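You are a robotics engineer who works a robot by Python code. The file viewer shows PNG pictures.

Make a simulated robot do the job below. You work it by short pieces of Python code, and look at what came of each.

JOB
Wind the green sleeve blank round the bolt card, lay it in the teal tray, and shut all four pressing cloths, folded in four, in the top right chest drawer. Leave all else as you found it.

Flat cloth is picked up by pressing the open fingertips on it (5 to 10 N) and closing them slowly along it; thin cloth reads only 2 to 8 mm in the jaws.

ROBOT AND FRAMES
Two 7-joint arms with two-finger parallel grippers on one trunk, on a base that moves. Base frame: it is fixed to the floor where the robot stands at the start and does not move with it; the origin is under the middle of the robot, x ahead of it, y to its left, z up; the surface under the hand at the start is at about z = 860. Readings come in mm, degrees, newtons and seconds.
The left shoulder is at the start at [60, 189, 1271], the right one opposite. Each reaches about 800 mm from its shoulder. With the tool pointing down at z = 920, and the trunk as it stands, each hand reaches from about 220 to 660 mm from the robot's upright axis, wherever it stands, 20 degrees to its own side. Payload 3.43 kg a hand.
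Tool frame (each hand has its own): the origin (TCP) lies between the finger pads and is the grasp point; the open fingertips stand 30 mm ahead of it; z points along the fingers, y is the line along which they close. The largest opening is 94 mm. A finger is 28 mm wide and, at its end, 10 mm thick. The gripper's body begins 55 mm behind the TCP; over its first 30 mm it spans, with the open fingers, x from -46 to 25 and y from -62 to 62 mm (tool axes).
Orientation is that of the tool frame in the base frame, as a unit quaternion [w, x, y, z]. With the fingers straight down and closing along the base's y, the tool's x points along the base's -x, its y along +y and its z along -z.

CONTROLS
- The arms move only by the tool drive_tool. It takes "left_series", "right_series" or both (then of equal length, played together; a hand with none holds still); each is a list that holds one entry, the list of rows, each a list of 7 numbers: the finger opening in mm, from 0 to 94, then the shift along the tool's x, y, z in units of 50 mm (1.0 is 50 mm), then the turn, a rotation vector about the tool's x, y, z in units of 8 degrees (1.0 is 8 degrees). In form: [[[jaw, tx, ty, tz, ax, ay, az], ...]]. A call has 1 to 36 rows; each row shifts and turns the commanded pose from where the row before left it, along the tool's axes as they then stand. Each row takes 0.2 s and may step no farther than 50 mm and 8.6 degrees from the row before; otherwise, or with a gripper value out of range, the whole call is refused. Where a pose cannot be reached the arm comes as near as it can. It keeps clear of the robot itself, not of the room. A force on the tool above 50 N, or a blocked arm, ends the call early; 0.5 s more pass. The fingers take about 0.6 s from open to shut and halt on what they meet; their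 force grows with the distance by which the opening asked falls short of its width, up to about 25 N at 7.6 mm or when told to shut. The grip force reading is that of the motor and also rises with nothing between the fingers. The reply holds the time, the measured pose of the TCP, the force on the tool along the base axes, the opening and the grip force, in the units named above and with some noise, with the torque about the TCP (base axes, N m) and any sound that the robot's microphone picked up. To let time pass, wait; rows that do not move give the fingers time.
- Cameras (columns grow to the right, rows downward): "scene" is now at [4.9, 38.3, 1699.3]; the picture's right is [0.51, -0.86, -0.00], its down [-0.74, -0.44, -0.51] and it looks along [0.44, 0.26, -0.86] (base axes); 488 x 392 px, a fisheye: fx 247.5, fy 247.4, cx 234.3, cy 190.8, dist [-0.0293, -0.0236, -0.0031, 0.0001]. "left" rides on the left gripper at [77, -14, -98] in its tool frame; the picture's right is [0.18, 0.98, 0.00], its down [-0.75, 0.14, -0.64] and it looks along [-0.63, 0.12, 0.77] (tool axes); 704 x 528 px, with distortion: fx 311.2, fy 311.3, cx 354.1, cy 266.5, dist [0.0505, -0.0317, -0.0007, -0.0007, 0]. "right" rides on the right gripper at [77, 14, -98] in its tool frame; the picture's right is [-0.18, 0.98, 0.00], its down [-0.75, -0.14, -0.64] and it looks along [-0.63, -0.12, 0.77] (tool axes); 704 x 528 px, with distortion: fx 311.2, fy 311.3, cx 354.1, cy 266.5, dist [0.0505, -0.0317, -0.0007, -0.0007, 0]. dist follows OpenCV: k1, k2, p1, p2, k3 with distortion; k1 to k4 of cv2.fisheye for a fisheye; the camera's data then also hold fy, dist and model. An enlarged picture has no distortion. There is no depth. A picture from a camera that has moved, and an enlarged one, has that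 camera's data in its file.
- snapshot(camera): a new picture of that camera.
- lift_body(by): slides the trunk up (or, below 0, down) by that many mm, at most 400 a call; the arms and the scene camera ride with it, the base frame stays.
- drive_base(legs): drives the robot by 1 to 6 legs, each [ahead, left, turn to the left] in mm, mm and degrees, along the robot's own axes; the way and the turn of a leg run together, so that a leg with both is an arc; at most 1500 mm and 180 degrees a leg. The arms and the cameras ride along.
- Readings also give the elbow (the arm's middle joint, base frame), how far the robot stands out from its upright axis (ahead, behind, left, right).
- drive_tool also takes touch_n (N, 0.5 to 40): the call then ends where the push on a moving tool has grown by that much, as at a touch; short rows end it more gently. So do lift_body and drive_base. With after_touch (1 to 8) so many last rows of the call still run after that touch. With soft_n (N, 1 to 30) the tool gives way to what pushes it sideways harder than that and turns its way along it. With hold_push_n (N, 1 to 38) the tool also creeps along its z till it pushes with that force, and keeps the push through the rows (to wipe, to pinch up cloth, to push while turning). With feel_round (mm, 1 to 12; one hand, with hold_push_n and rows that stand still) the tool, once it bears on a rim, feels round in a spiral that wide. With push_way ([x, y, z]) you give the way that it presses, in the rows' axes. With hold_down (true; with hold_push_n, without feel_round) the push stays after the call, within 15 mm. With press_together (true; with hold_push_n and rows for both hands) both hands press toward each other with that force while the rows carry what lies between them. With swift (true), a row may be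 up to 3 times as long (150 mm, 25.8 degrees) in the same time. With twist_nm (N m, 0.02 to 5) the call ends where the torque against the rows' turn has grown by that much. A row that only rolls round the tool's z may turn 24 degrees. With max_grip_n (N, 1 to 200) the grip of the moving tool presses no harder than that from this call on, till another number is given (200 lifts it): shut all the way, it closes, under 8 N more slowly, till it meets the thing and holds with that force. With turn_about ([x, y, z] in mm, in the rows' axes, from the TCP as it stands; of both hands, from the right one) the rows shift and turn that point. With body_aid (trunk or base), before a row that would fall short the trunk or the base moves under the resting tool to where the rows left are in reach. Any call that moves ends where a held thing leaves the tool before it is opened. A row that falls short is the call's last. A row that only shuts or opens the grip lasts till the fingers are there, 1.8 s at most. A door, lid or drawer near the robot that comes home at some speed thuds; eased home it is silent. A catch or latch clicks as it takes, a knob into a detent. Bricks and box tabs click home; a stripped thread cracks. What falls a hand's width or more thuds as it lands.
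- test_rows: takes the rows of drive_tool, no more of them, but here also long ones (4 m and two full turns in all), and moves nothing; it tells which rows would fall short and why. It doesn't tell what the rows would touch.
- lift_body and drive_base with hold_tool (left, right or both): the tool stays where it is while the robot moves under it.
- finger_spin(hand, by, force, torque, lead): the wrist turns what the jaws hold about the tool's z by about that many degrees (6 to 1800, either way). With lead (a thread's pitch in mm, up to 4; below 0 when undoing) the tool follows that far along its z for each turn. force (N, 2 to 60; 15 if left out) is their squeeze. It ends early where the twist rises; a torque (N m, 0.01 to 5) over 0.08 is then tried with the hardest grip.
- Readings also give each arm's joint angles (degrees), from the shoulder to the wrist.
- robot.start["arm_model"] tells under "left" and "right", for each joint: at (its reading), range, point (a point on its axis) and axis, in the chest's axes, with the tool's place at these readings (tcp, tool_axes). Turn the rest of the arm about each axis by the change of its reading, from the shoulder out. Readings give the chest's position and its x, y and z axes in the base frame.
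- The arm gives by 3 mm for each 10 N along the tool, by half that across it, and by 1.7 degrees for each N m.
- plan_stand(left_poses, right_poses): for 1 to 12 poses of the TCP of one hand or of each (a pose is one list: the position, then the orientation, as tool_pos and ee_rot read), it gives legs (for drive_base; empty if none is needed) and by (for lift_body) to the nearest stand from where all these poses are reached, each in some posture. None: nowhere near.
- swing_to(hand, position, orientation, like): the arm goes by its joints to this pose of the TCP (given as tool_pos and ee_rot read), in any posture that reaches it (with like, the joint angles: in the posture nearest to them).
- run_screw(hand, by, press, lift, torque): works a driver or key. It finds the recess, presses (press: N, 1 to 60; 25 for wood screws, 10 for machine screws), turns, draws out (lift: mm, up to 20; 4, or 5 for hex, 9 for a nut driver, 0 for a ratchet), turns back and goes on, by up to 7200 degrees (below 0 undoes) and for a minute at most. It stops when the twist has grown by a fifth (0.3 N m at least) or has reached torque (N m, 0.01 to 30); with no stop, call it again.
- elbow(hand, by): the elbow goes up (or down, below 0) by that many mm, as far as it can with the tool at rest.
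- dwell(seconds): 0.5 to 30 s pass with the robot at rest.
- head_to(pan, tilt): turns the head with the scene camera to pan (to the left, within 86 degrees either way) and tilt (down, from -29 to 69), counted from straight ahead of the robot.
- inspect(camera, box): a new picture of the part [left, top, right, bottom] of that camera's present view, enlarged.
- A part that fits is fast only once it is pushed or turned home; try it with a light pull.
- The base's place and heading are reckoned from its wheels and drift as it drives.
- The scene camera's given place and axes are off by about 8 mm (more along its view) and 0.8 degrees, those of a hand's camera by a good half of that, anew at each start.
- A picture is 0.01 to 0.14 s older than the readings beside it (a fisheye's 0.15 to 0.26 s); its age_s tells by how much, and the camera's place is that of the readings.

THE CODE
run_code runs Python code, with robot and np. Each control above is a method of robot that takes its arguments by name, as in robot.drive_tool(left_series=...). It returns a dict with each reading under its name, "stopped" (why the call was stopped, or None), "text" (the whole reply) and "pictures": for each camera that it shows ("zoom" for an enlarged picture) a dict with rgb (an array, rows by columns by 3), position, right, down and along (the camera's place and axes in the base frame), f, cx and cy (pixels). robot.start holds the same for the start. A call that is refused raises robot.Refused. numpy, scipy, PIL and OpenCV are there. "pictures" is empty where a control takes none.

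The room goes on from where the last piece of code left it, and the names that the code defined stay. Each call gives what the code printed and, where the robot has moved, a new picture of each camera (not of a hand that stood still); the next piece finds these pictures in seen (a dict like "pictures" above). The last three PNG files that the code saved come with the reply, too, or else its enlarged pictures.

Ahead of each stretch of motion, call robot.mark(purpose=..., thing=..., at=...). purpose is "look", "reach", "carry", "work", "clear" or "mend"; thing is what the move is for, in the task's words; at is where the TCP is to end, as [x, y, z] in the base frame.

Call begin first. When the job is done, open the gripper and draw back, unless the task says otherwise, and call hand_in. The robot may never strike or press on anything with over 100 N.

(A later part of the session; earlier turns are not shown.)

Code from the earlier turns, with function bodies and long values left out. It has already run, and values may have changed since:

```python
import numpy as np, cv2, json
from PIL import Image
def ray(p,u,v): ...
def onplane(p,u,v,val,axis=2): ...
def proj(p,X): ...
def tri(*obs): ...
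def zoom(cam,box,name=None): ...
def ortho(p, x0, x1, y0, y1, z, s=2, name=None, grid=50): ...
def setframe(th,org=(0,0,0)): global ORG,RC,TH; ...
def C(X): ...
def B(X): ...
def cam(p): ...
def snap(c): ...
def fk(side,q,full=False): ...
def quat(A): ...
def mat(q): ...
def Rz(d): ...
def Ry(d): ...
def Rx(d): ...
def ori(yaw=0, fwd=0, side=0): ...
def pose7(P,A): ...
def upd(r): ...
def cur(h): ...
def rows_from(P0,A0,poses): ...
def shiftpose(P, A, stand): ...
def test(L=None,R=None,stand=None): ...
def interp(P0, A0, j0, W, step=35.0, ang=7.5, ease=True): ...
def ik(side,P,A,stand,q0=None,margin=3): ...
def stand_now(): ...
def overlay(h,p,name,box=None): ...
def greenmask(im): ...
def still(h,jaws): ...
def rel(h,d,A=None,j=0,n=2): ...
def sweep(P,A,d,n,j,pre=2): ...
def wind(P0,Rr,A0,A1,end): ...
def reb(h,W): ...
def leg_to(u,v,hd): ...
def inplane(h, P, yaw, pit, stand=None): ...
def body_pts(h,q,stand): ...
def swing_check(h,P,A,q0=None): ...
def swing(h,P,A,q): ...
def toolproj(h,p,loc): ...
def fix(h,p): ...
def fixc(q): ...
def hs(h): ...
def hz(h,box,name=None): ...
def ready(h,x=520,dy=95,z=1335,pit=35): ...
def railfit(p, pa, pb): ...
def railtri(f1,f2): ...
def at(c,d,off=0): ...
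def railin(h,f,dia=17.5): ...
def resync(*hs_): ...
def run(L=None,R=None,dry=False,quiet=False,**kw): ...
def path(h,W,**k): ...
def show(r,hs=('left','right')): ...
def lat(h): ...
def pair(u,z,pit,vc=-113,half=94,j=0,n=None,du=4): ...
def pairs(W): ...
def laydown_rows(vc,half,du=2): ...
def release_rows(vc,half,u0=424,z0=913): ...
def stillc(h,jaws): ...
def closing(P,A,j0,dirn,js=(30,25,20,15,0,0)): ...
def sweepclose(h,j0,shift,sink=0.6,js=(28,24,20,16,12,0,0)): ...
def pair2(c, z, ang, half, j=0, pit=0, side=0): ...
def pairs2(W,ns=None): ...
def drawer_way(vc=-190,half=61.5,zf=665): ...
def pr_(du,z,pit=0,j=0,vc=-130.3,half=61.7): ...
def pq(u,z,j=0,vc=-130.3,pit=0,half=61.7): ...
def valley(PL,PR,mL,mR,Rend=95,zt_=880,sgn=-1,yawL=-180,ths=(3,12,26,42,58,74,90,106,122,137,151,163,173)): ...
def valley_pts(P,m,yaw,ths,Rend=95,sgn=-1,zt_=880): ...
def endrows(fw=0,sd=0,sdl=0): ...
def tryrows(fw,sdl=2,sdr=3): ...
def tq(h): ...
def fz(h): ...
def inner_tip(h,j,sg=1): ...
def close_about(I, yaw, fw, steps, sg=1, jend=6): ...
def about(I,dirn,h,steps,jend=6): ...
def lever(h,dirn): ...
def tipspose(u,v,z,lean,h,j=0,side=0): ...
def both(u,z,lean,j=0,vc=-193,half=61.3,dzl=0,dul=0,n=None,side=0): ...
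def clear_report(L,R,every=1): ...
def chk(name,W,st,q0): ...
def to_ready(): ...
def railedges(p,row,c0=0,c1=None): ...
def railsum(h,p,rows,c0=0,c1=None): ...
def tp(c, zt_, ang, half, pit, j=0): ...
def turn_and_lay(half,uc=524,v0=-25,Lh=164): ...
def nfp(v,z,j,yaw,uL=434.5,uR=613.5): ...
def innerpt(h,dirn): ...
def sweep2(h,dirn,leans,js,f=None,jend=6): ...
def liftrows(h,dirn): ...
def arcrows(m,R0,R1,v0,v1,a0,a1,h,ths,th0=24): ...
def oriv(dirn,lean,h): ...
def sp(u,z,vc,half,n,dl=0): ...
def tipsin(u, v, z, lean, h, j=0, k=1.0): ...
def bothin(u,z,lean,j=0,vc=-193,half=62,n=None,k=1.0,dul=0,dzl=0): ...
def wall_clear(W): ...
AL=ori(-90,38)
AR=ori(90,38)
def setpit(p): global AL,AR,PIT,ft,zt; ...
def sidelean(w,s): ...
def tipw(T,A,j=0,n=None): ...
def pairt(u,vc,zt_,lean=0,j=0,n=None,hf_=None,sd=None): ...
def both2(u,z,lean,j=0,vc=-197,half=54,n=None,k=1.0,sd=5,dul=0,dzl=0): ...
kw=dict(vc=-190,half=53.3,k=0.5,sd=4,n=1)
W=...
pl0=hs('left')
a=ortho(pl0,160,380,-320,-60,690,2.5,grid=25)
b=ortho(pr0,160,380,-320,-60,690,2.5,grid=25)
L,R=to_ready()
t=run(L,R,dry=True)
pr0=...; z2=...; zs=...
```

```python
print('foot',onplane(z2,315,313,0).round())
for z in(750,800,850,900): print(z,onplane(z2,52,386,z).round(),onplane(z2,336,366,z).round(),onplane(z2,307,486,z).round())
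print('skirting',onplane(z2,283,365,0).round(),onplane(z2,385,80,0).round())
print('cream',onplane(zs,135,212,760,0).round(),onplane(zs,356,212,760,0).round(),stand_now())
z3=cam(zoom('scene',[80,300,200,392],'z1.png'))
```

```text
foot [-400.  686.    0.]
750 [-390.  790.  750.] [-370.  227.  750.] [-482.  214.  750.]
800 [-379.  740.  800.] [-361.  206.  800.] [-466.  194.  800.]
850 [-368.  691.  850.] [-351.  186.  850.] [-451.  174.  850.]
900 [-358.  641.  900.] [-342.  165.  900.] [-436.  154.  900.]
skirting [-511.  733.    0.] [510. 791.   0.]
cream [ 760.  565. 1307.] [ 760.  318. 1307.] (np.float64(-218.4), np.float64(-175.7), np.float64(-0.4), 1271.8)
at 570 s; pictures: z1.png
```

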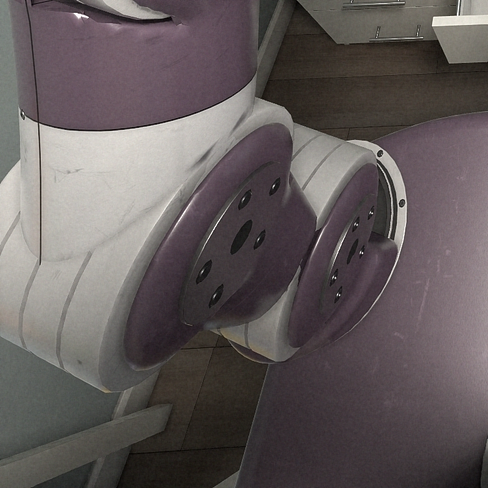

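```python
robot.mark(purpose='reach',thing='cream pressing cloth',at=list(B([740,420,1330])))
l1=leg_to(20,-85,0);l2=[44.,475.,0.]
r=upd(robot.drive_base(legs=[l1,l2]));resync();show(r);print(stand_now())
```

```text
t 574.7 stopped: None
left P [ 587.7  485.2 1334.9] z [ 0.57 -0.   -0.82] w 46.2 gf 0.0 F [ 0.6 -0.   0.1] q [-16   0  22  89 -15  37 -66]
right P [ 586.5  295.1 1334. ] z [ 0.57 -0.   -0.82] w 46.0 gf 0.1 F [-1.6 -2.6 -0.4] q [-15   0  21  90 -15  36 -66]
(np.float64(65.0), np.float64(397.9), np.float64(-0.3), 1271.8)
at 575 s; pictures: scene, right, left
```

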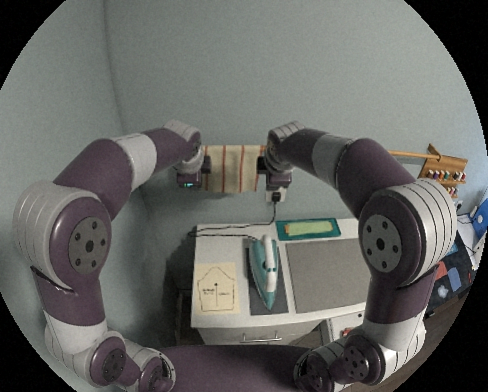

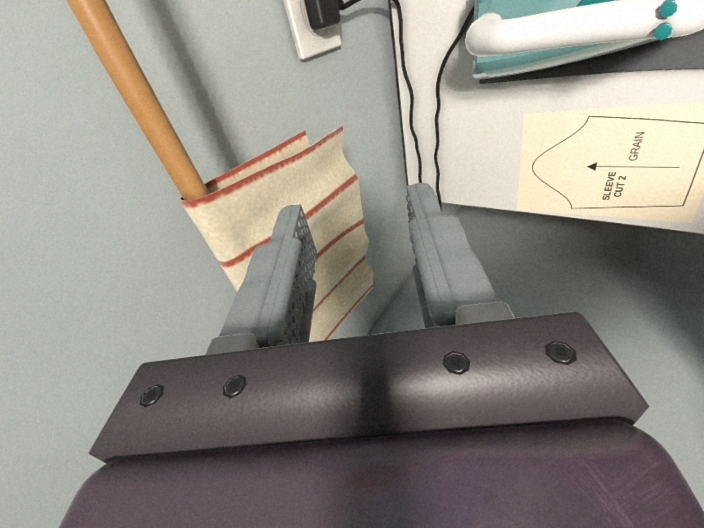

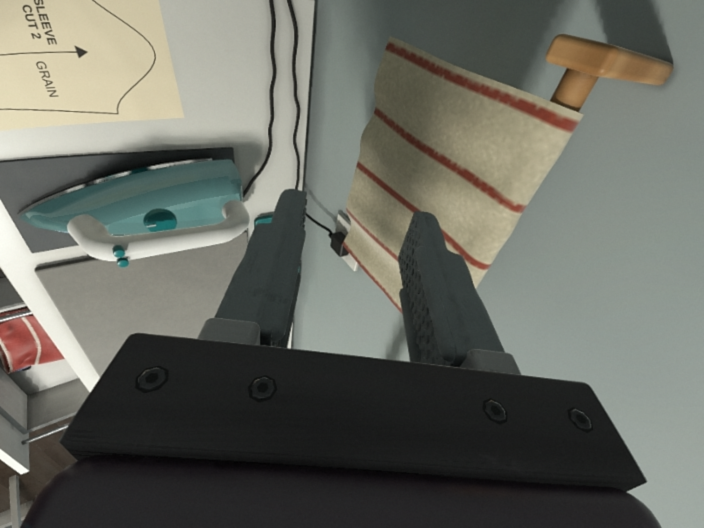

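```python
pr=hz('right',[80,40,260,220],'r.png');fsR=railsum('right',pr,[60,200,330])
pl=hz('left',[525,50,615,140],'l.png')
pl0=hs('left');pr0=hs('right')
ps=cam(zoom('scene',[185,130,285,205],'z1.png'))
```

```text
right 60 ((np.float64(148.5), 60), (np.float64(257.5), 60)) by dia [ 751.5  295.1 1312.3] by z: u 754.6 dia 17.7
right 200 ((np.float64(232.5), 200), (np.float64(332.5), 200)) by dia [ 751.3  295.1 1312.2] by z: u 754.1 dia 17.7
right 330 ((np.float64(310.5), 330), (np.float64(703.5), 330)) by dia [ 564.3  295.1 1382.7] by z: u 685.9 dia 65.6
at 575 s; pictures: r.png, l.png, z1.png
```

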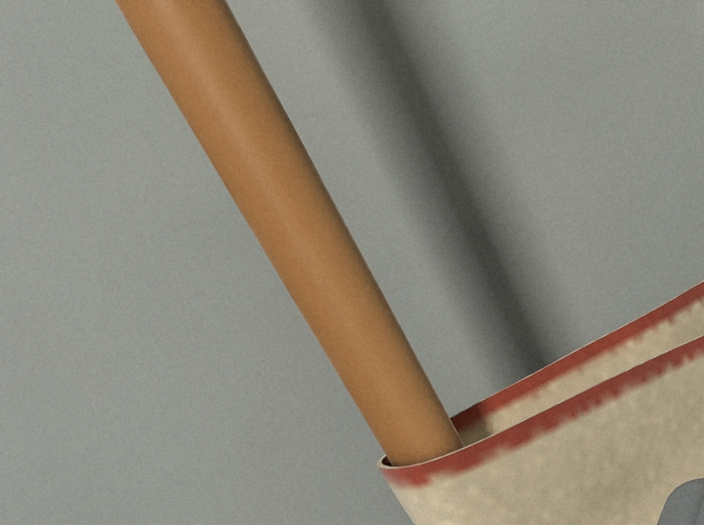

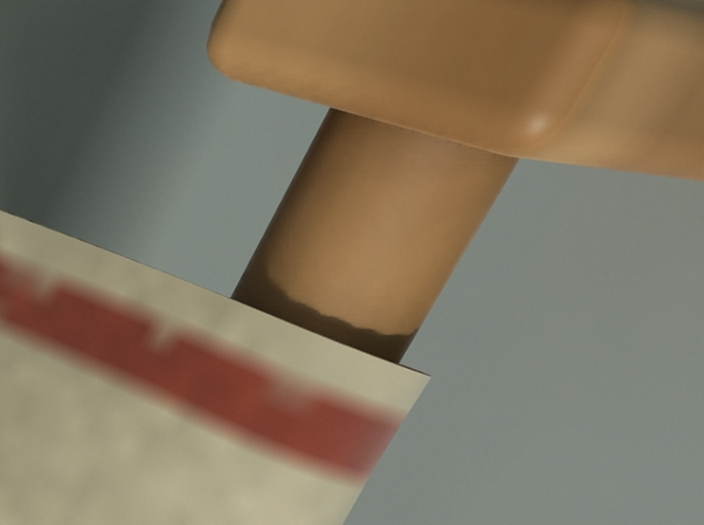

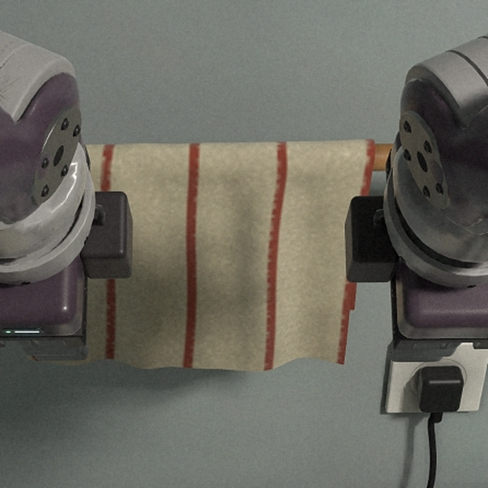

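```python
for e in(((305,158),(495,195)),((262,240),(447,283))):
    f=railfit(pl,*e);o,a_,hh=f;uz=o[0]+(1311-o[1])/np.tan(a_);print(railin('left',f)[0],'by z',round(uz,1),round(2*np.sin(hh)*abs((1311-o[1])/np.sin(a_)),1))
print('edges',onplane(pl,315,331,739,0).round(1),onplane(pr,430,460,744,0).round(1),'bracket',onplane(pl,420,132,738,0).round(1))
print('front hem R',tri((pr0,342,126),(ps,343,364)),'back hem R',tri((pr0,305,130),(ps,355,309)))
print('front hem L',onplane(pl0,389,37,740,0).round(),onplane(pl0,389,37,730,0).round(),onplane(ps,110,358,741,0).round(),onplane(ps,188,367,741,0).round())
```

```text
[ 750.7  485.2 1310.5] by z 749.4 17.4
[ 746.7  485.2 1312.3] by z 749.9 17.7
edges [ 739.   537.7 1315.6] [ 744.   306.2 1315. ] bracket [ 738.   555.1 1315.5]
front hem R (array([ 745.9,  316.5, 1137.2]), [0.8, 0.8]) back hem R (array([ 764.3,  308.3, 1174.5]), [0.0, 0.0])
front hem L [ 740.  544. 1149.] [ 730.  544. 1161.] [ 741.  490. 1147.] [ 741.  432. 1138.]
at 575 s; pictures: none, as the robot has not moved
```

```python
setpit(47);cL=np.array([749,515,1311.3]);cR=np.array([754,329,1311.])
robot.mark(purpose='reach',thing='cream pressing cloth',at=list(B(at(cL,14))))
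L=path('left',[([650,505,1358],ori(-90,42),46,3),(at(cL,-28),AL,46,3)])
R=path('right',[([652,318,1358],ori(90,42),46,3),(at(cR,-28),AR,46,3)])
t=run(L,R,dry=True)
if 'every row' in t:
    r=run(L,R)
    pl=hz('left',[335,80,425,170],'l.png');pr=hz('right',[260,40,420,200],'r.png')
```

```text
6 rows: every row is in reach
t 577.1 stopped: None
left P [ 706.8  518.3 1350.8] z [ 0.73 -0.   -0.68] w 46.2 gf 0.2 F [0.6 0.3 0. ] q [ -9  16  18  72 -14  28 -72]
right P [ 713.   332.2 1350.7] z [ 0.73 -0.   -0.68] w 46.0 gf 0.1 F [-1.8 -2.9 -0.1] q [-16  21  16  67 -23  32 -60]
at 577 s; pictures: scene, right, left, l.png, r.png
```

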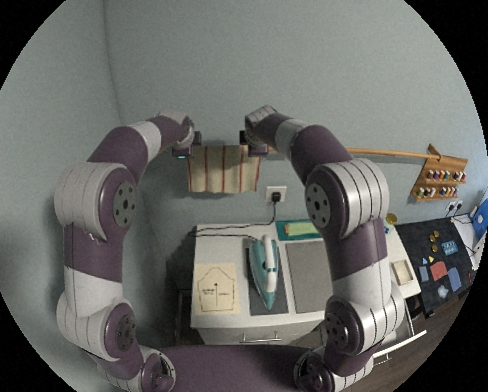

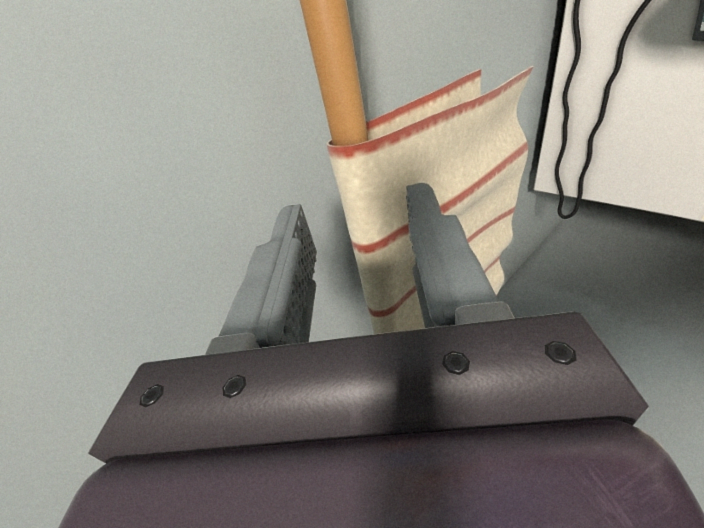

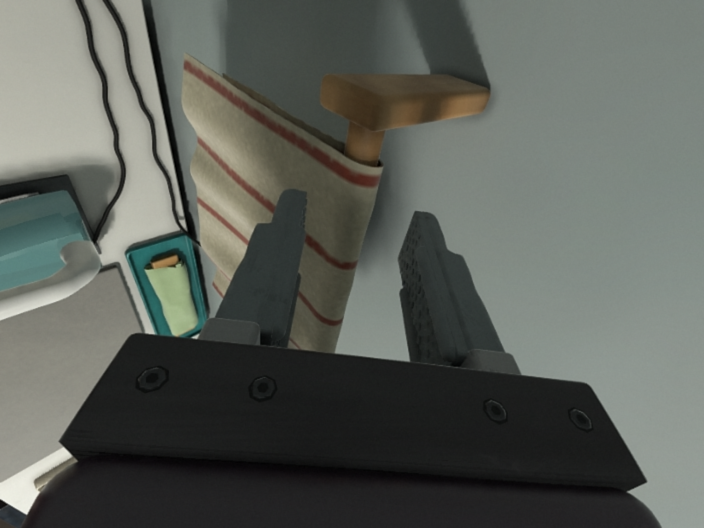

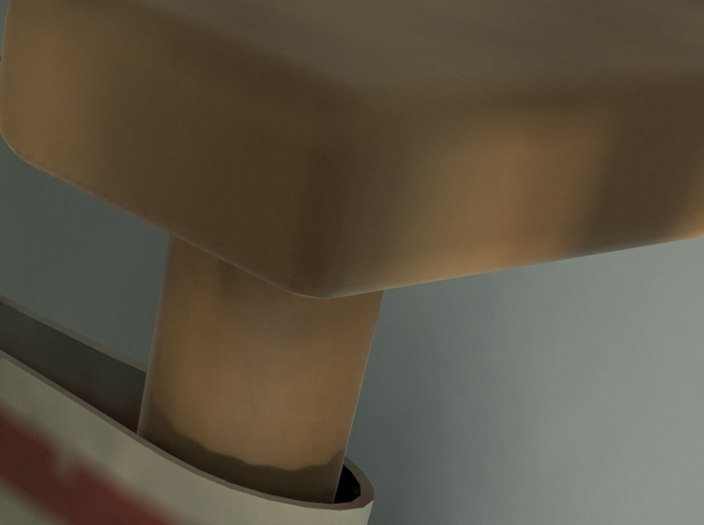

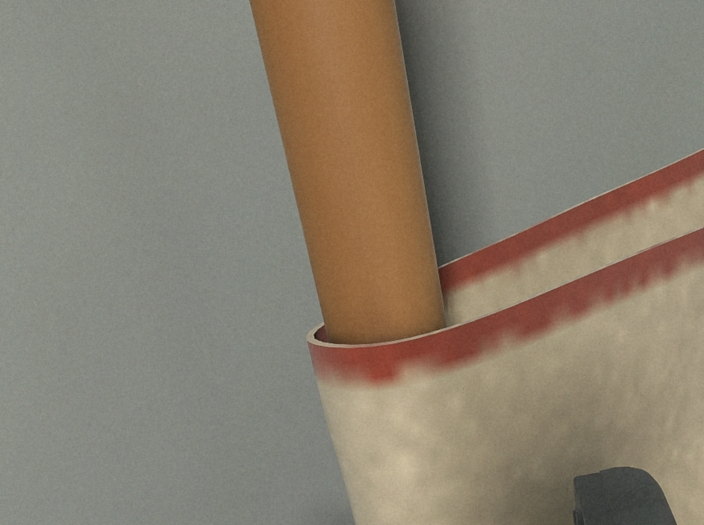

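```python
for h,p_,pairs_ in(('right',pr,[((263,60),(406,60)),((296,200),(428,200))]),('left',pl,[((158,300),(374,330)),((144,400),(352,430))])):
    for e in pairs_:
        f=railfit(p_,*e);o,a_,hh=f;uz=o[0]+(1311-o[1])/np.tan(a_)
        print(h,railin(h,f)[0],'by z',round(uz,1),round(2*np.sin(hh)*abs((1311-o[1])/np.sin(a_)),1),'dir',np.degrees(a_).round(1))
print('edges',onplane(pr,385,343,747,0).round(1),onplane(pl,240,490,742,0).round(1))
pl1=hs('left');pr1=hs('right');ps=cam(zoom('scene',[175,135,275,205],'z1.png'))
zl=hz('left',[170,35,270,115],'l.png')
print('R hems',tri((pr1,531,68),(pr0,342,126)),tri((pr1,481,69),(pr0,305,130)))
print('L front hem',tri((pl1,186,53),(pl0,389,37)),'back by u',[onplane(pl1,223,73,u_,0).round().tolist() for u_ in(757,762,767)])
```

```text
right [ 753.   332.2 1311.9] by z 754.2 17.7 dir -39.2
right [ 753.5  332.2 1311.3] by z 753.9 17.5 dir -39.2
left [ 747.9  518.3 1311.1] by z 748.0 17.5 dir -37.9
left [ 748.4  518.3 1311. ] by z 748.4 17.5 dir -37.8
edges [ 747.   306.6 1317.3] [ 742.   537.5 1316.7]
R hems (array([ 747.3,  317.4, 1136.6]), [0.3, 0.3]) (array([ 766.2,  309.2, 1172.7]), [0.2, 0.2])
L front hem (array([ 744.2,  543.8, 1143.9]), [0.7, 0.7]) back by u [[757.0, 539.0, 1168.0], [762.0, 536.0, 1159.0], [767.0, 534.0, 1150.0]]
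at 577 s; pictures: z1.png, l.png
```

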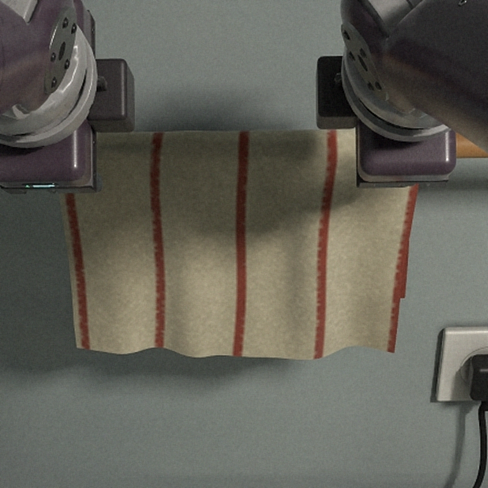

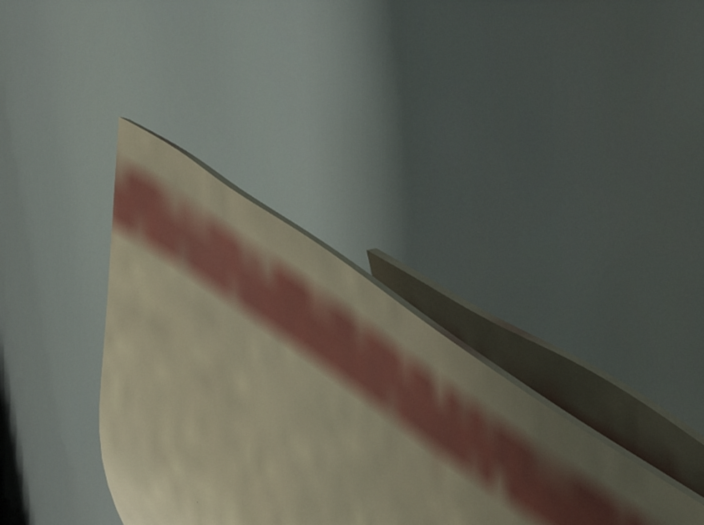

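```python
cL=np.array([748.2,514.5,1311.]);cR=np.array([753.8,329.5,1311.2]);resync()
L=path('left',[(at(cL,8.5,0.5),AL,46,3)]);R=path('right',[(at(cR,15,0.5),AR,46,3)])
t=run(L,R,dry=True)
if 'every row' in t:
    r=run(L,R)
    F0={h:fz(h) for h in('left','right')}
    print(cur('left')[0]-at(cL,8.5,0.5),cur('right')[0]-at(cR,15,0.5))
    if max(np.linalg.norm(F0[h]) for h in F0)<5:
        r=run([(at(cL,8.5,0.5),AL,0)],[(at(cR,15,0.5),AR,0)],max_grip_n=4)
        print([lat(h) for h in('left','right')])
```

```text
3 rows: every row is in reach
t 578.7 stopped: None
left P [ 733.2  514.3 1324.4] z [ 0.74  0.   -0.68] w 46.2 gf 0.0 F [0.6 0.2 0.2] q [ -9  22  18  68 -16  26 -70]
right P [ 742.9  328.6 1320.4] z [ 0.73  0.   -0.68] w 46.0 gf 0.0 F [-1.8 -2.7  0.1] q [-15  28  16  62 -22  29 -60]
[ 1.11469782 -0.21275263 -0.89728789] [ 0.37104393 -0.86782288 -0.66429855]
t 581.6 stopped: None
left P [ 733.1  514.7 1324.7] z [ 0.73  0.   -0.68] w 20.8 gf 3.7 F [-1.2  0.2 -0.1] q [ -9  22  18  68 -15  26 -70]
right P [ 742.4  329.  1320.7] z [ 0.73  0.   -0.68] w 21.0 gf 5.9 F [ 0.3 -3.2  0.7] q [-15  28  16  62 -22  29 -60]
[(1.4768953906351057, -1.1438926492048804), (-1.8922418088728994, 1.149413396252028)]
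at 582 s; pictures: scene, right, left
```

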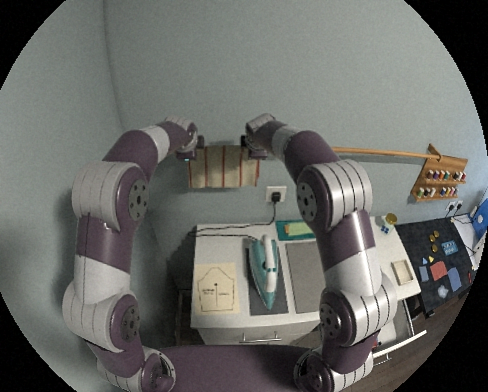

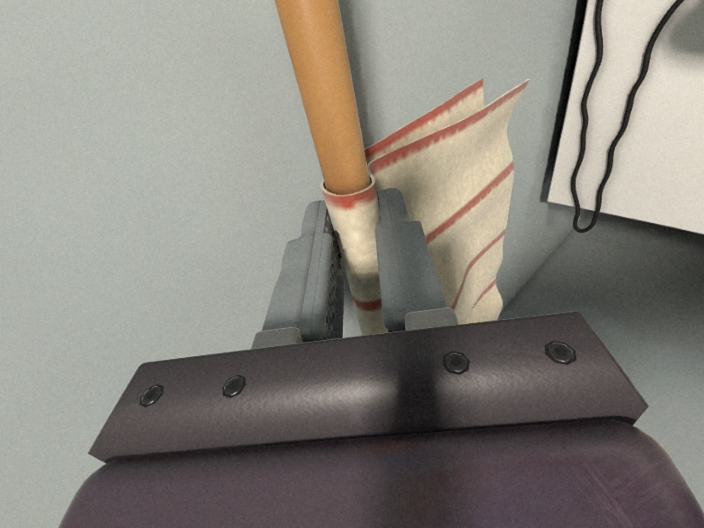

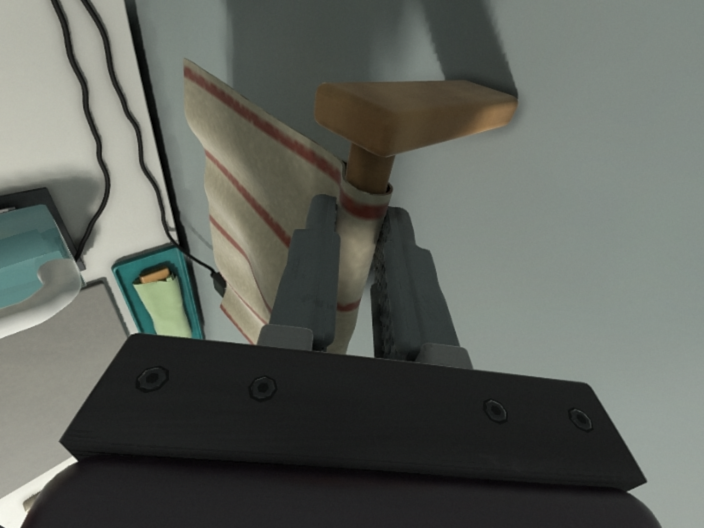

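```python
oL,oR=1.0,-0.1
robot.mark(purpose='work',thing='cream pressing cloth (even the hems)',at=list(B(at(cR,8.5))))
R=[(at(cR,15,oR-4.4),AR,28),(at(cR,14.5,oR-4.4),AR,28),(at(cR,11.5,oR-4.4),AR,28),(at(cR,8.5,oR-4.4),AR,28),(at(cR,8.5,oR-4.4),AR,28),(at(cR,8.5,oR-2.2),AR,25),(at(cR,8.5,oR),AR,21),(at(cR,8.5,oR),AR,0)]
L=[(at(cL,8.5,oL),AL,0)]*len(R)
r=run(L,R,max_grip_n=16);print([lat(h) for h in('left','right')])
pr2=hs('right');ps=cam(zoom('scene',[175,135,275,205],'z1.png'))
```

```text
t 584.5 stopped: None
left P [ 732.9  514.6 1324.7] z [ 0.74  0.   -0.67] w 20.2 gf 14.5 F [ 1.8 -0.3  1.5] q [ -9  22  19  68 -16  25 -69]
right P [ 738.4  328.7 1324.7] z [ 0.73  0.   -0.68] w 20.8 gf 14.8 F [-1.3 -3.  -3.1] q [-15  26  16  64 -22  30 -60]
[(-1.7229147971892427, -0.05856302278724665), (1.9684338958567387, 2.581206476378049)]
at 585 s; pictures: scene, right, z1.png
```

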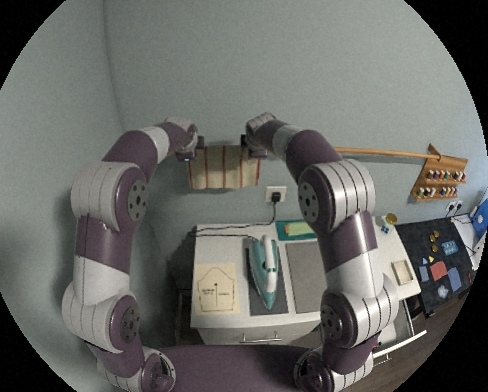

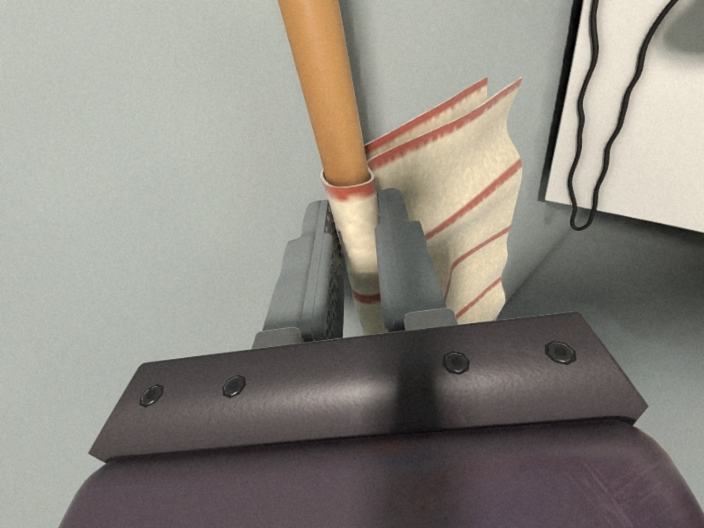

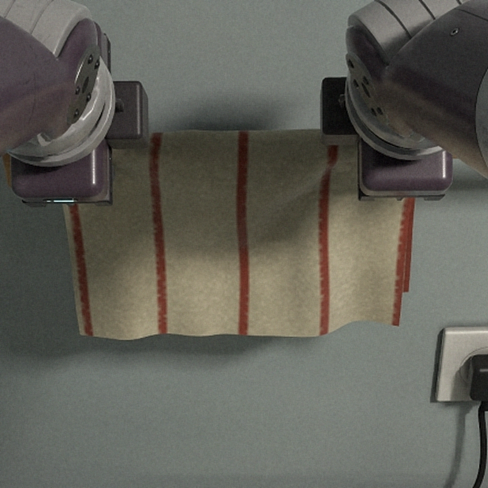

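```python
print(tri((pr2,521,77),(ps,400,326)),tri((pr2,487,78),(ps,409,292)))
robot.mark(purpose='work',thing='cream pressing cloth (pinch it off the rail)',at=list(B(at(cL,-14))))
oL-=0.4;oR+=0.4
ds=(7,5,3,2,2)
r=run([(at(cL,d,oL),AL,0) for d in ds],[(at(cR,d,oR),AR,0) for d in ds],max_grip_n=16);print([lat(h) for h in('left','right')])
hz('left',[280,130,440,290],'l.png');hz('right',[280,130,440,290],'r.png')
```

```text
(array([ 764.8,  313. , 1145.7]), [0.2, 0.2]) (array([ 774.9,  307.2, 1170.5]), [0.3, 0.3])
t 586.5 stopped: stopped in row 5 (left hand): the held thing left the tool; the commanded pose is now the measured one
left P [ 724.6  513.9 1331.5] z [ 0.74  0.01 -0.68] w 0.0 gf 19.5 F [-3.1  0.3  2. ] q [ -9  21  18  69 -17  26 -69]
right P [ 729.3  329.5 1333.1] z [ 0.73  0.01 -0.68] w 10.2 gf 14.5 F [-4.9 -3.3  1.1] q [-15  25  16  64 -22  30 -60]
[(1.2510718601266015, -3.9809128509434686), (1.3733764898300855, -2.9390451604169403)]
at 587 s; pictures: scene, right, left, l.png, r.png
```

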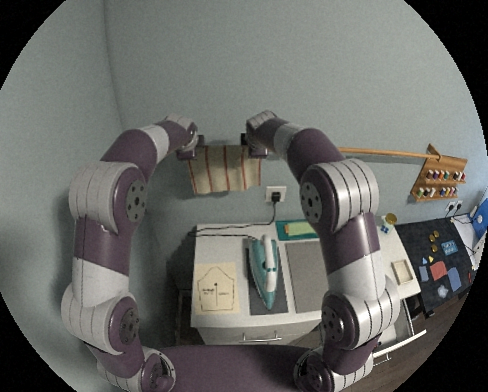

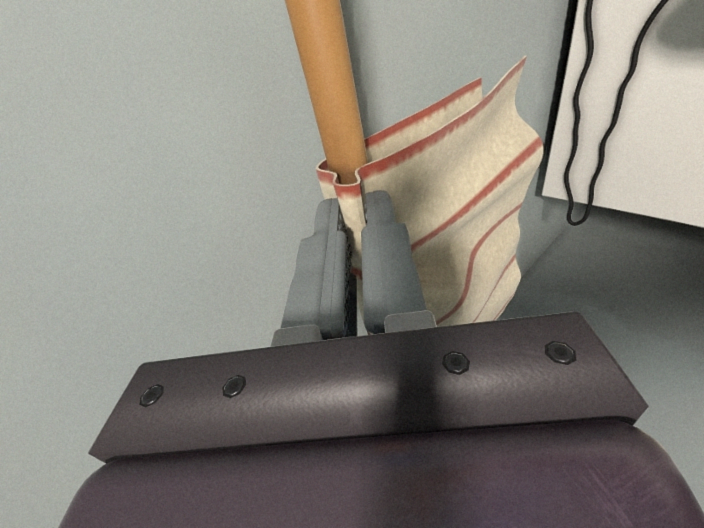

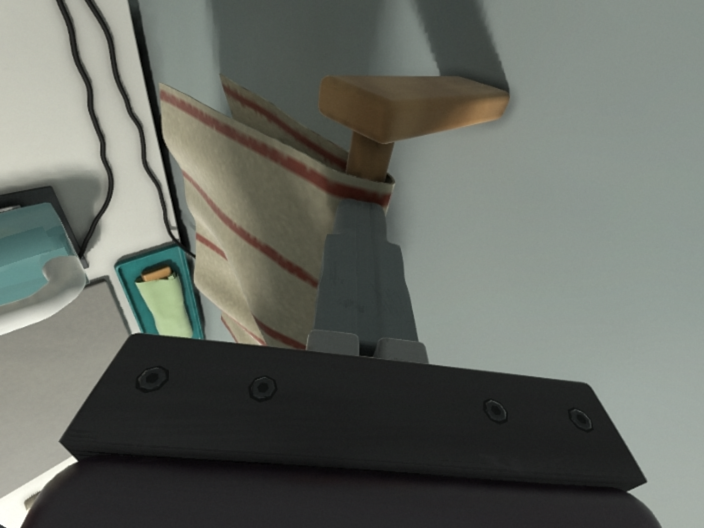

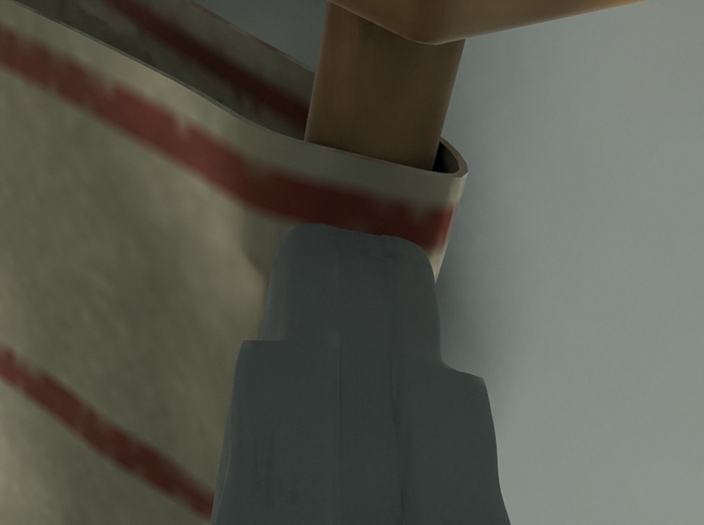

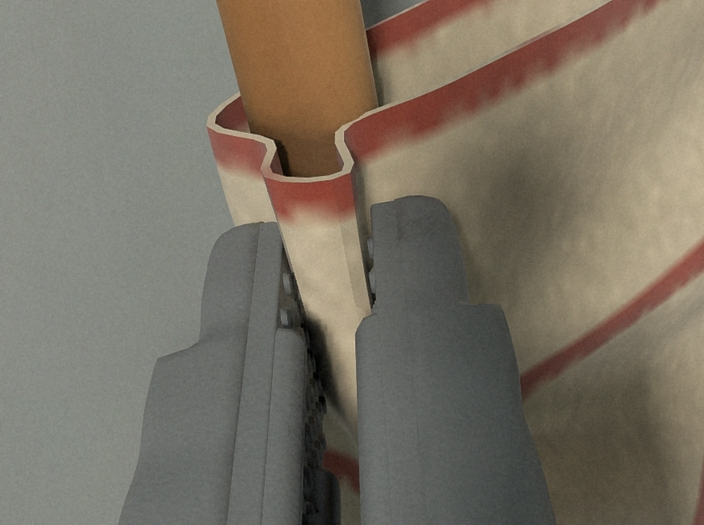

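```python
robot.mark(purpose='mend',thing='cream pressing cloth (left pinch slid off)',at=list(B(at(cL,12))))
resync();PR,AR_=cur('right')
L=[(at(cL,-12,oL),AL,10),(at(cL,-14,oL),AL,40),(at(cL,-13,oL),AL,44),(at(cL,0,oL),AL,44),(at(cL,12,oL),AL,44)]
R=[(PR,AR,0)]*len(L)
r=run(L,R);F0['left']=fz('left')
r=run([(at(cL,12,oL),AL,0)],None,max_grip_n=16);print(lat('left'))
pl2=hs('left');pr2=hs('right');ps=cam(zoom('scene',[175,135,275,205],'z1.png'));hz('right',[280,130,440,290],'r.png');zl=hz('left',[150,35,430,240],'l.png')
```

```text
t 589.3 stopped: None
left P [ 736.7  514.4 1322.7] z [ 0.73 -0.   -0.68] w 43.8 gf 0.1 F [0.7 0.1 0. ] q [ -9  24  18  66 -14  26 -71]
right P [ 729.4  329.4 1333.2] z [ 0.73  0.   -0.68] w 10.2 gf 14.1 F [-5.3 -2.4  1.1] q [-15  25  16  64 -22  30 -60]
t 590.4 stopped: None
left P [ 734.7  514.7 1323.2] z [ 0.74 -0.   -0.68] w 20.5 gf 11.0 F [ 1.  -1.2  0.3] q [ -9  23  18  67 -15  25 -71]
(-0.3827991216748729, -0.029381955382822504)
at 591 s; pictures: scene, left, z1.png, r.png, l.png
```

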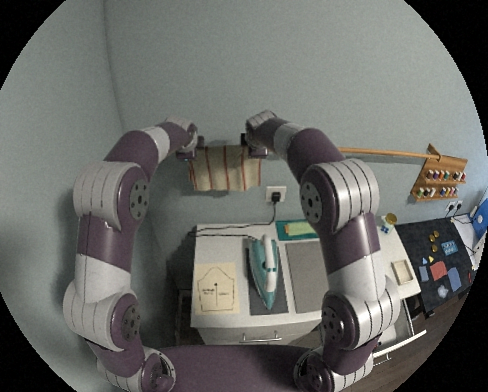

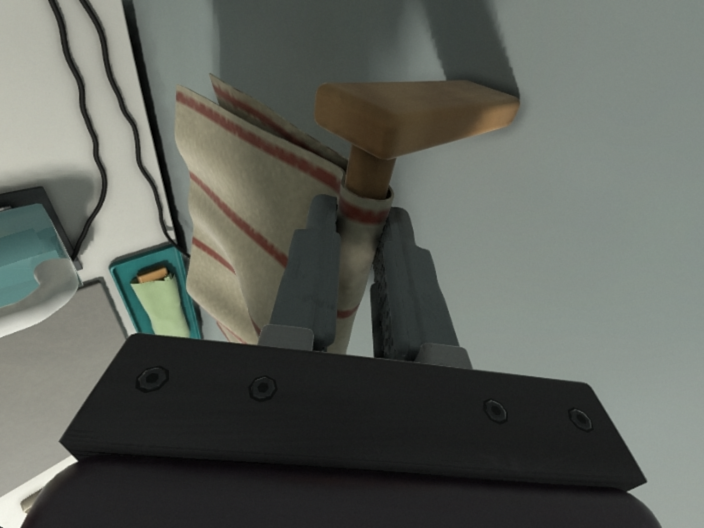

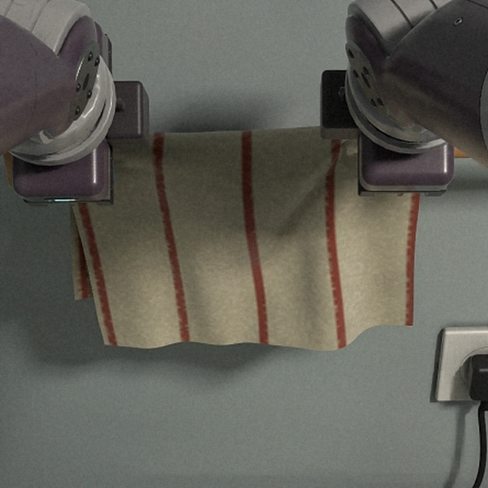

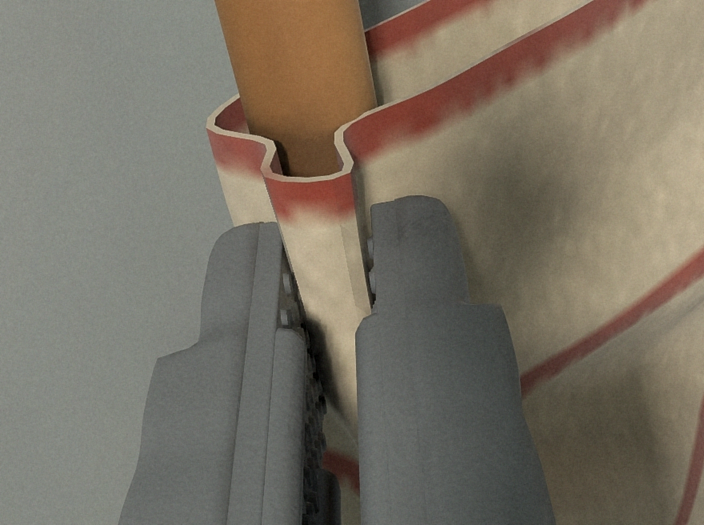

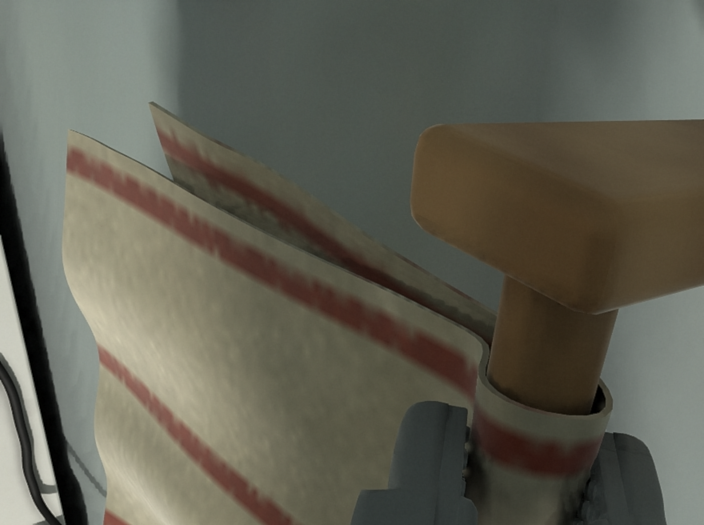

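```python
print(tri((pl2,177,87),(ps,105,345)),tri((pl2,210,73),(ps,75,299)))
r=run([(at(cL,d,oL),AL,0) for d in(12,10,8,6,4.5)],None,max_grip_n=16);print(lat('left'))
zl=hz('left',[290,130,440,280],'l.png')
```

```text
(array([ 748.8,  531.1, 1144.5]), [4.4, 4.4]) (array([ 749.7,  549. , 1187.7]), [3.5, 3.5])
t 593.4 stopped: None
left P [ 724.7  514.7 1331.8] z [ 0.73 -0.   -0.68] w 5.2 gf 13.9 F [-8.3  1.5  6.6] q [ -9  21  18  68 -15  26 -71]
(1.3145283277569004, -11.087101672349094)
at 594 s; pictures: scene, left, l.png
```

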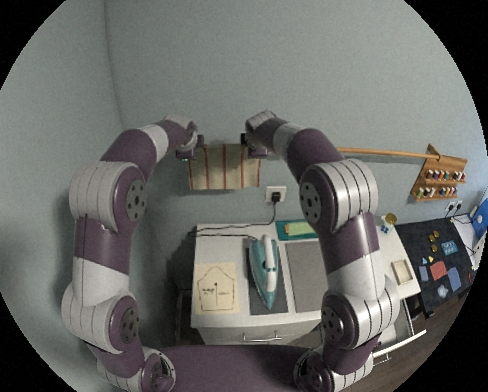

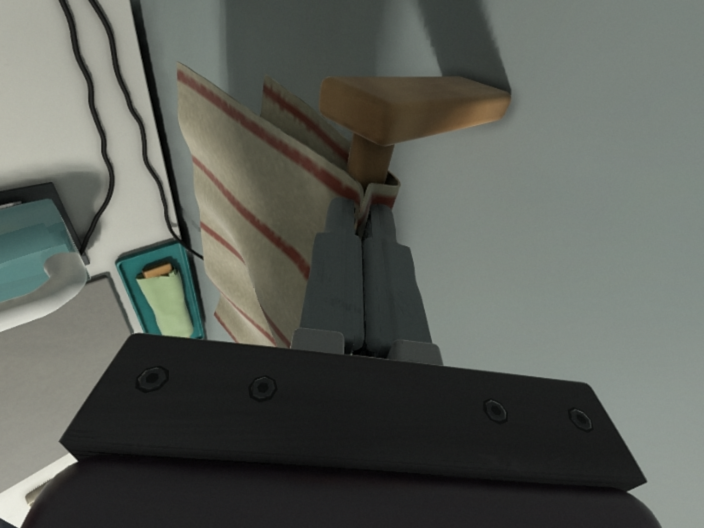

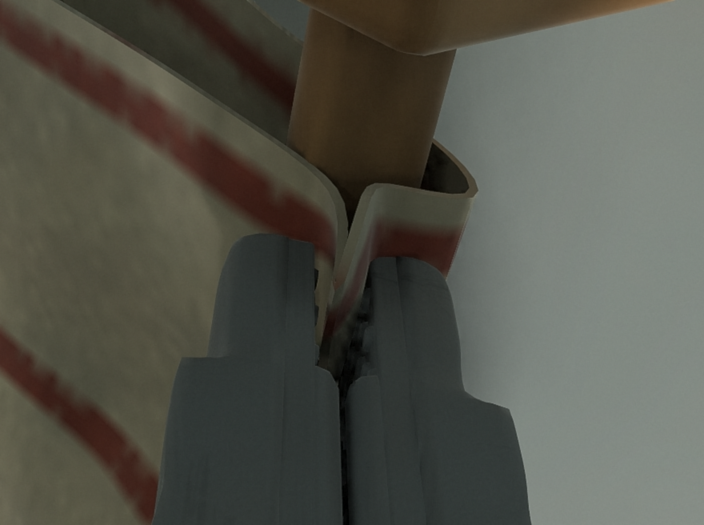

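```python
robot.mark(purpose='work',thing='cream pressing cloth (pinch it off the rail)',at=list(B(at(cL,-12))))
r=run([(at(cL,d,oL),AL,0) for d in(2,0,-3,-6,-9,-12)],[(at(cR,d,oR),AR,0) for d in(-3,-3,-4.5,-6,-9,-12)],max_grip_n=200);print([lat(h) for h in('left','right')])
hz('left',[280,130,440,290],'l.png');hz('right',[280,130,440,290],'r.png')
```

```text
t 596.0 stopped: None
left P [ 718.   514.7 1339.1] z [ 0.73 -0.   -0.68] w 2.5 gf 24.9 F [ 0.7  0.1 -0.1] q [ -9  19  18  70 -15  26 -70]
right P [ 724.9  329.1 1338. ] z [ 0.73  0.   -0.68] w 9.5 gf 22.3 F [-1.6 -2.7 -0.1] q [-15  24  16  65 -22  31 -60]
[(0.05895582694436375, 0.08340553447519672), (0.012851728403929554, 0.2794740457178155)]
at 597 s; pictures: scene, right, left, l.png, r.png
```

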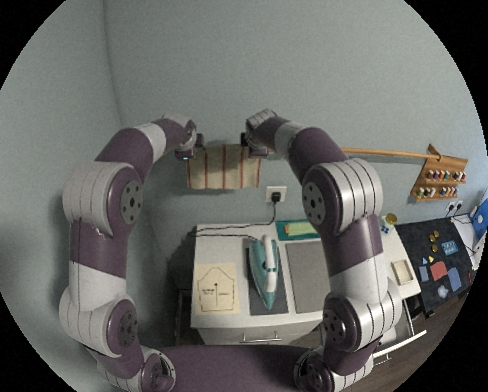

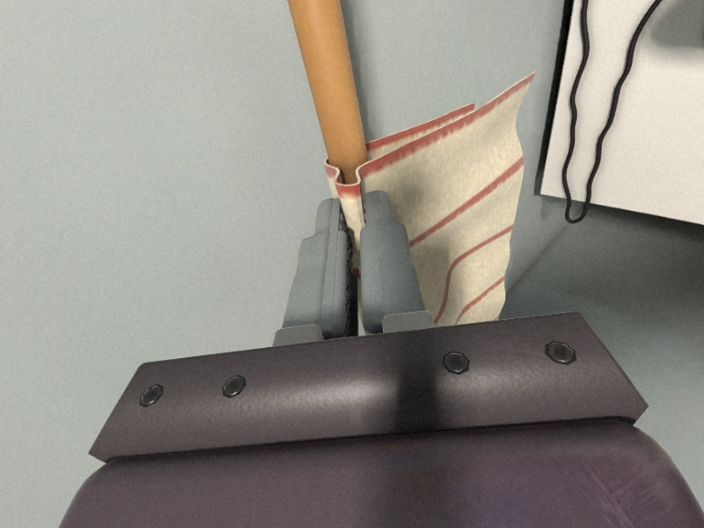

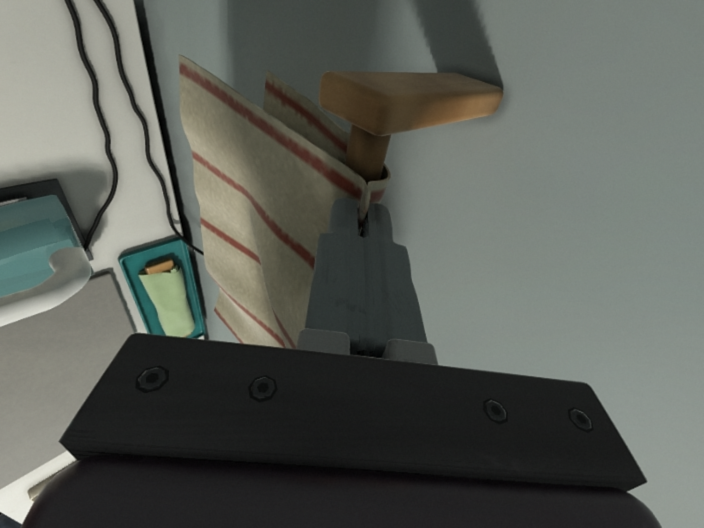

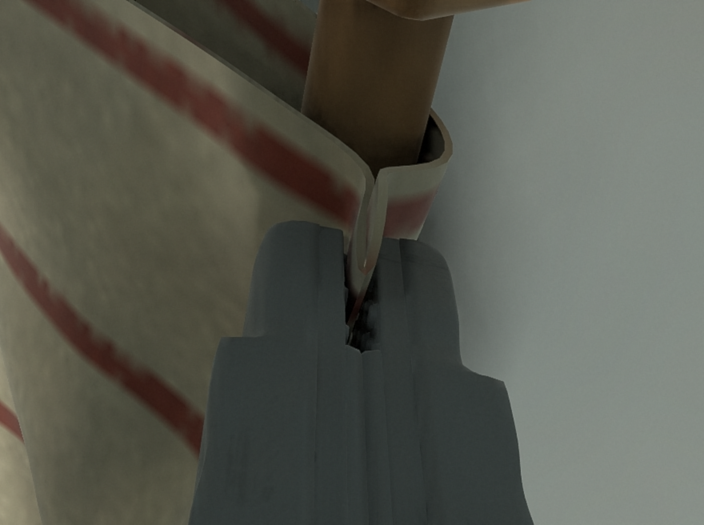

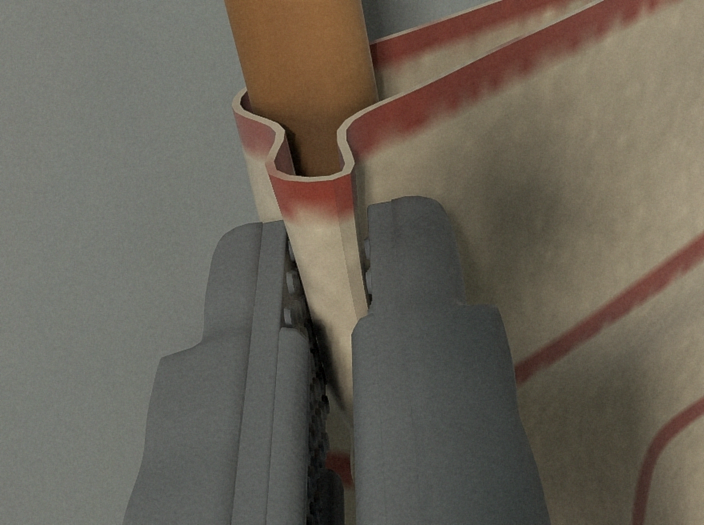

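```python
half=92.8
robot.mark(purpose='carry',thing='cream pressing cloth',at=list(B([524,-215,912])))
W=[pair(706,1354,47,421.8,half,0,1,du=6.5),pair(688,1385,47,421.8,half,0,2,du=6),pair(640,1417,48,421,half,0,3,du=5),pair(604,1422,47,420,half,0,2),pair(586,1400,42,420,half,0,2)]
L,R=pairs(W)
t=run(L,R,dry=True)
if 'every row' in t:
    r=run(L,R)
    ps=cam(zoom('scene',[175,130,290,225],'z1.png'));pl2=hs('left');pr2=hs('right')
```

```text
10 rows: every row is in reach
t 599.5 stopped: None
left P [ 585.7  512.9 1399.8] z [ 0.67  0.   -0.74] w 2.5 gf 24.5 F [0.6 0.1 0.1] q [-12  -5  18  89 -14  37 -69]
right P [ 589.8  327.5 1399.6] z [ 0.67 -0.   -0.74] w 9.5 gf 22.6 F [-1.3 -2.4 -0.3] q [-20  -1  18  86 -21  40 -58]
at 601 s; pictures: scene, right, left, z1.png
```

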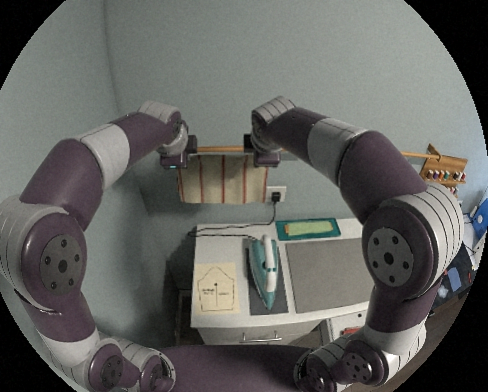

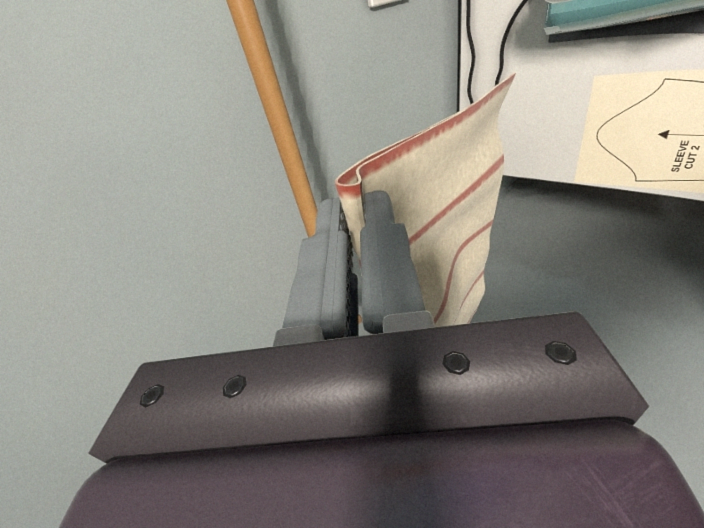

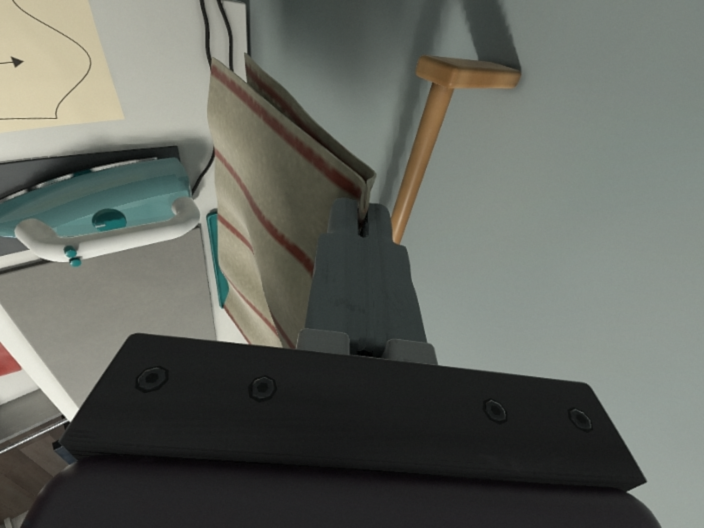

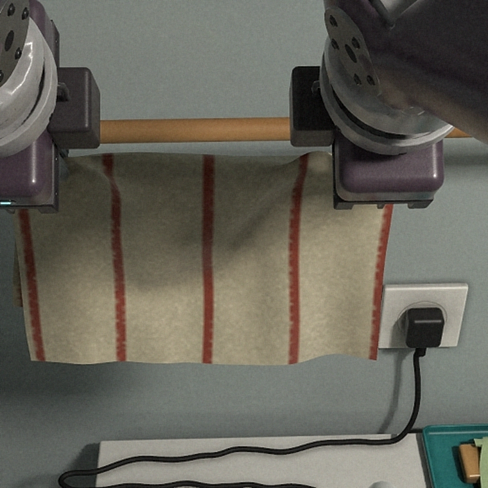

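```python
print('L front',tri((pl2,211,57),(ps,31,360)),'L back',tri((pl2,245,53),(ps,16,305)),'R front',tri((pr2,515,74),(ps,377,360)))
zr=hz('right',[420,50,540,170],'r.png')
r=upd(robot.drive_base(legs=[leg_to(67,-110,0)]));resync();show(r);print(stand_now())
ps=cam(zoom('scene',[175,130,290,225],'z1.png'));pl2=hs('left');pr2=hs('right')
pm=cam(zoom('scene',[150,210,330,350]))
_=ortho(pm,330,800,-420,300,877,1.5,'o.png')
```

```text
L front (array([ 607.5,  548.3, 1217. ]), [6.9, 6.9]) L back (array([ 612.3,  556.4, 1261.2]), [2.1, 2.1]) R front (array([ 605.6,  308.1, 1213.8]), [2.0, 2.0])
t 605.4 stopped: None
left P [ 585.7   -2.5 1399.8] z [ 0.67  0.01 -0.74] w 2.5 gf 24.7 F [ 0.4 -0.1  0.2] q [-13  -5  18  89 -14  37 -69]
right P [ 589.7 -187.7 1399.6] z [ 0.67  0.   -0.74] w 9.5 gf 23.4 F [-1.4 -2.6  0.1] q [-20  -1  18  86 -21  40 -58]
(np.float64(67.9), np.float64(-118.1), np.float64(-0.0), 1271.9)
at 606 s; pictures: scene, right, left, r.png, z1.png, o.png
```

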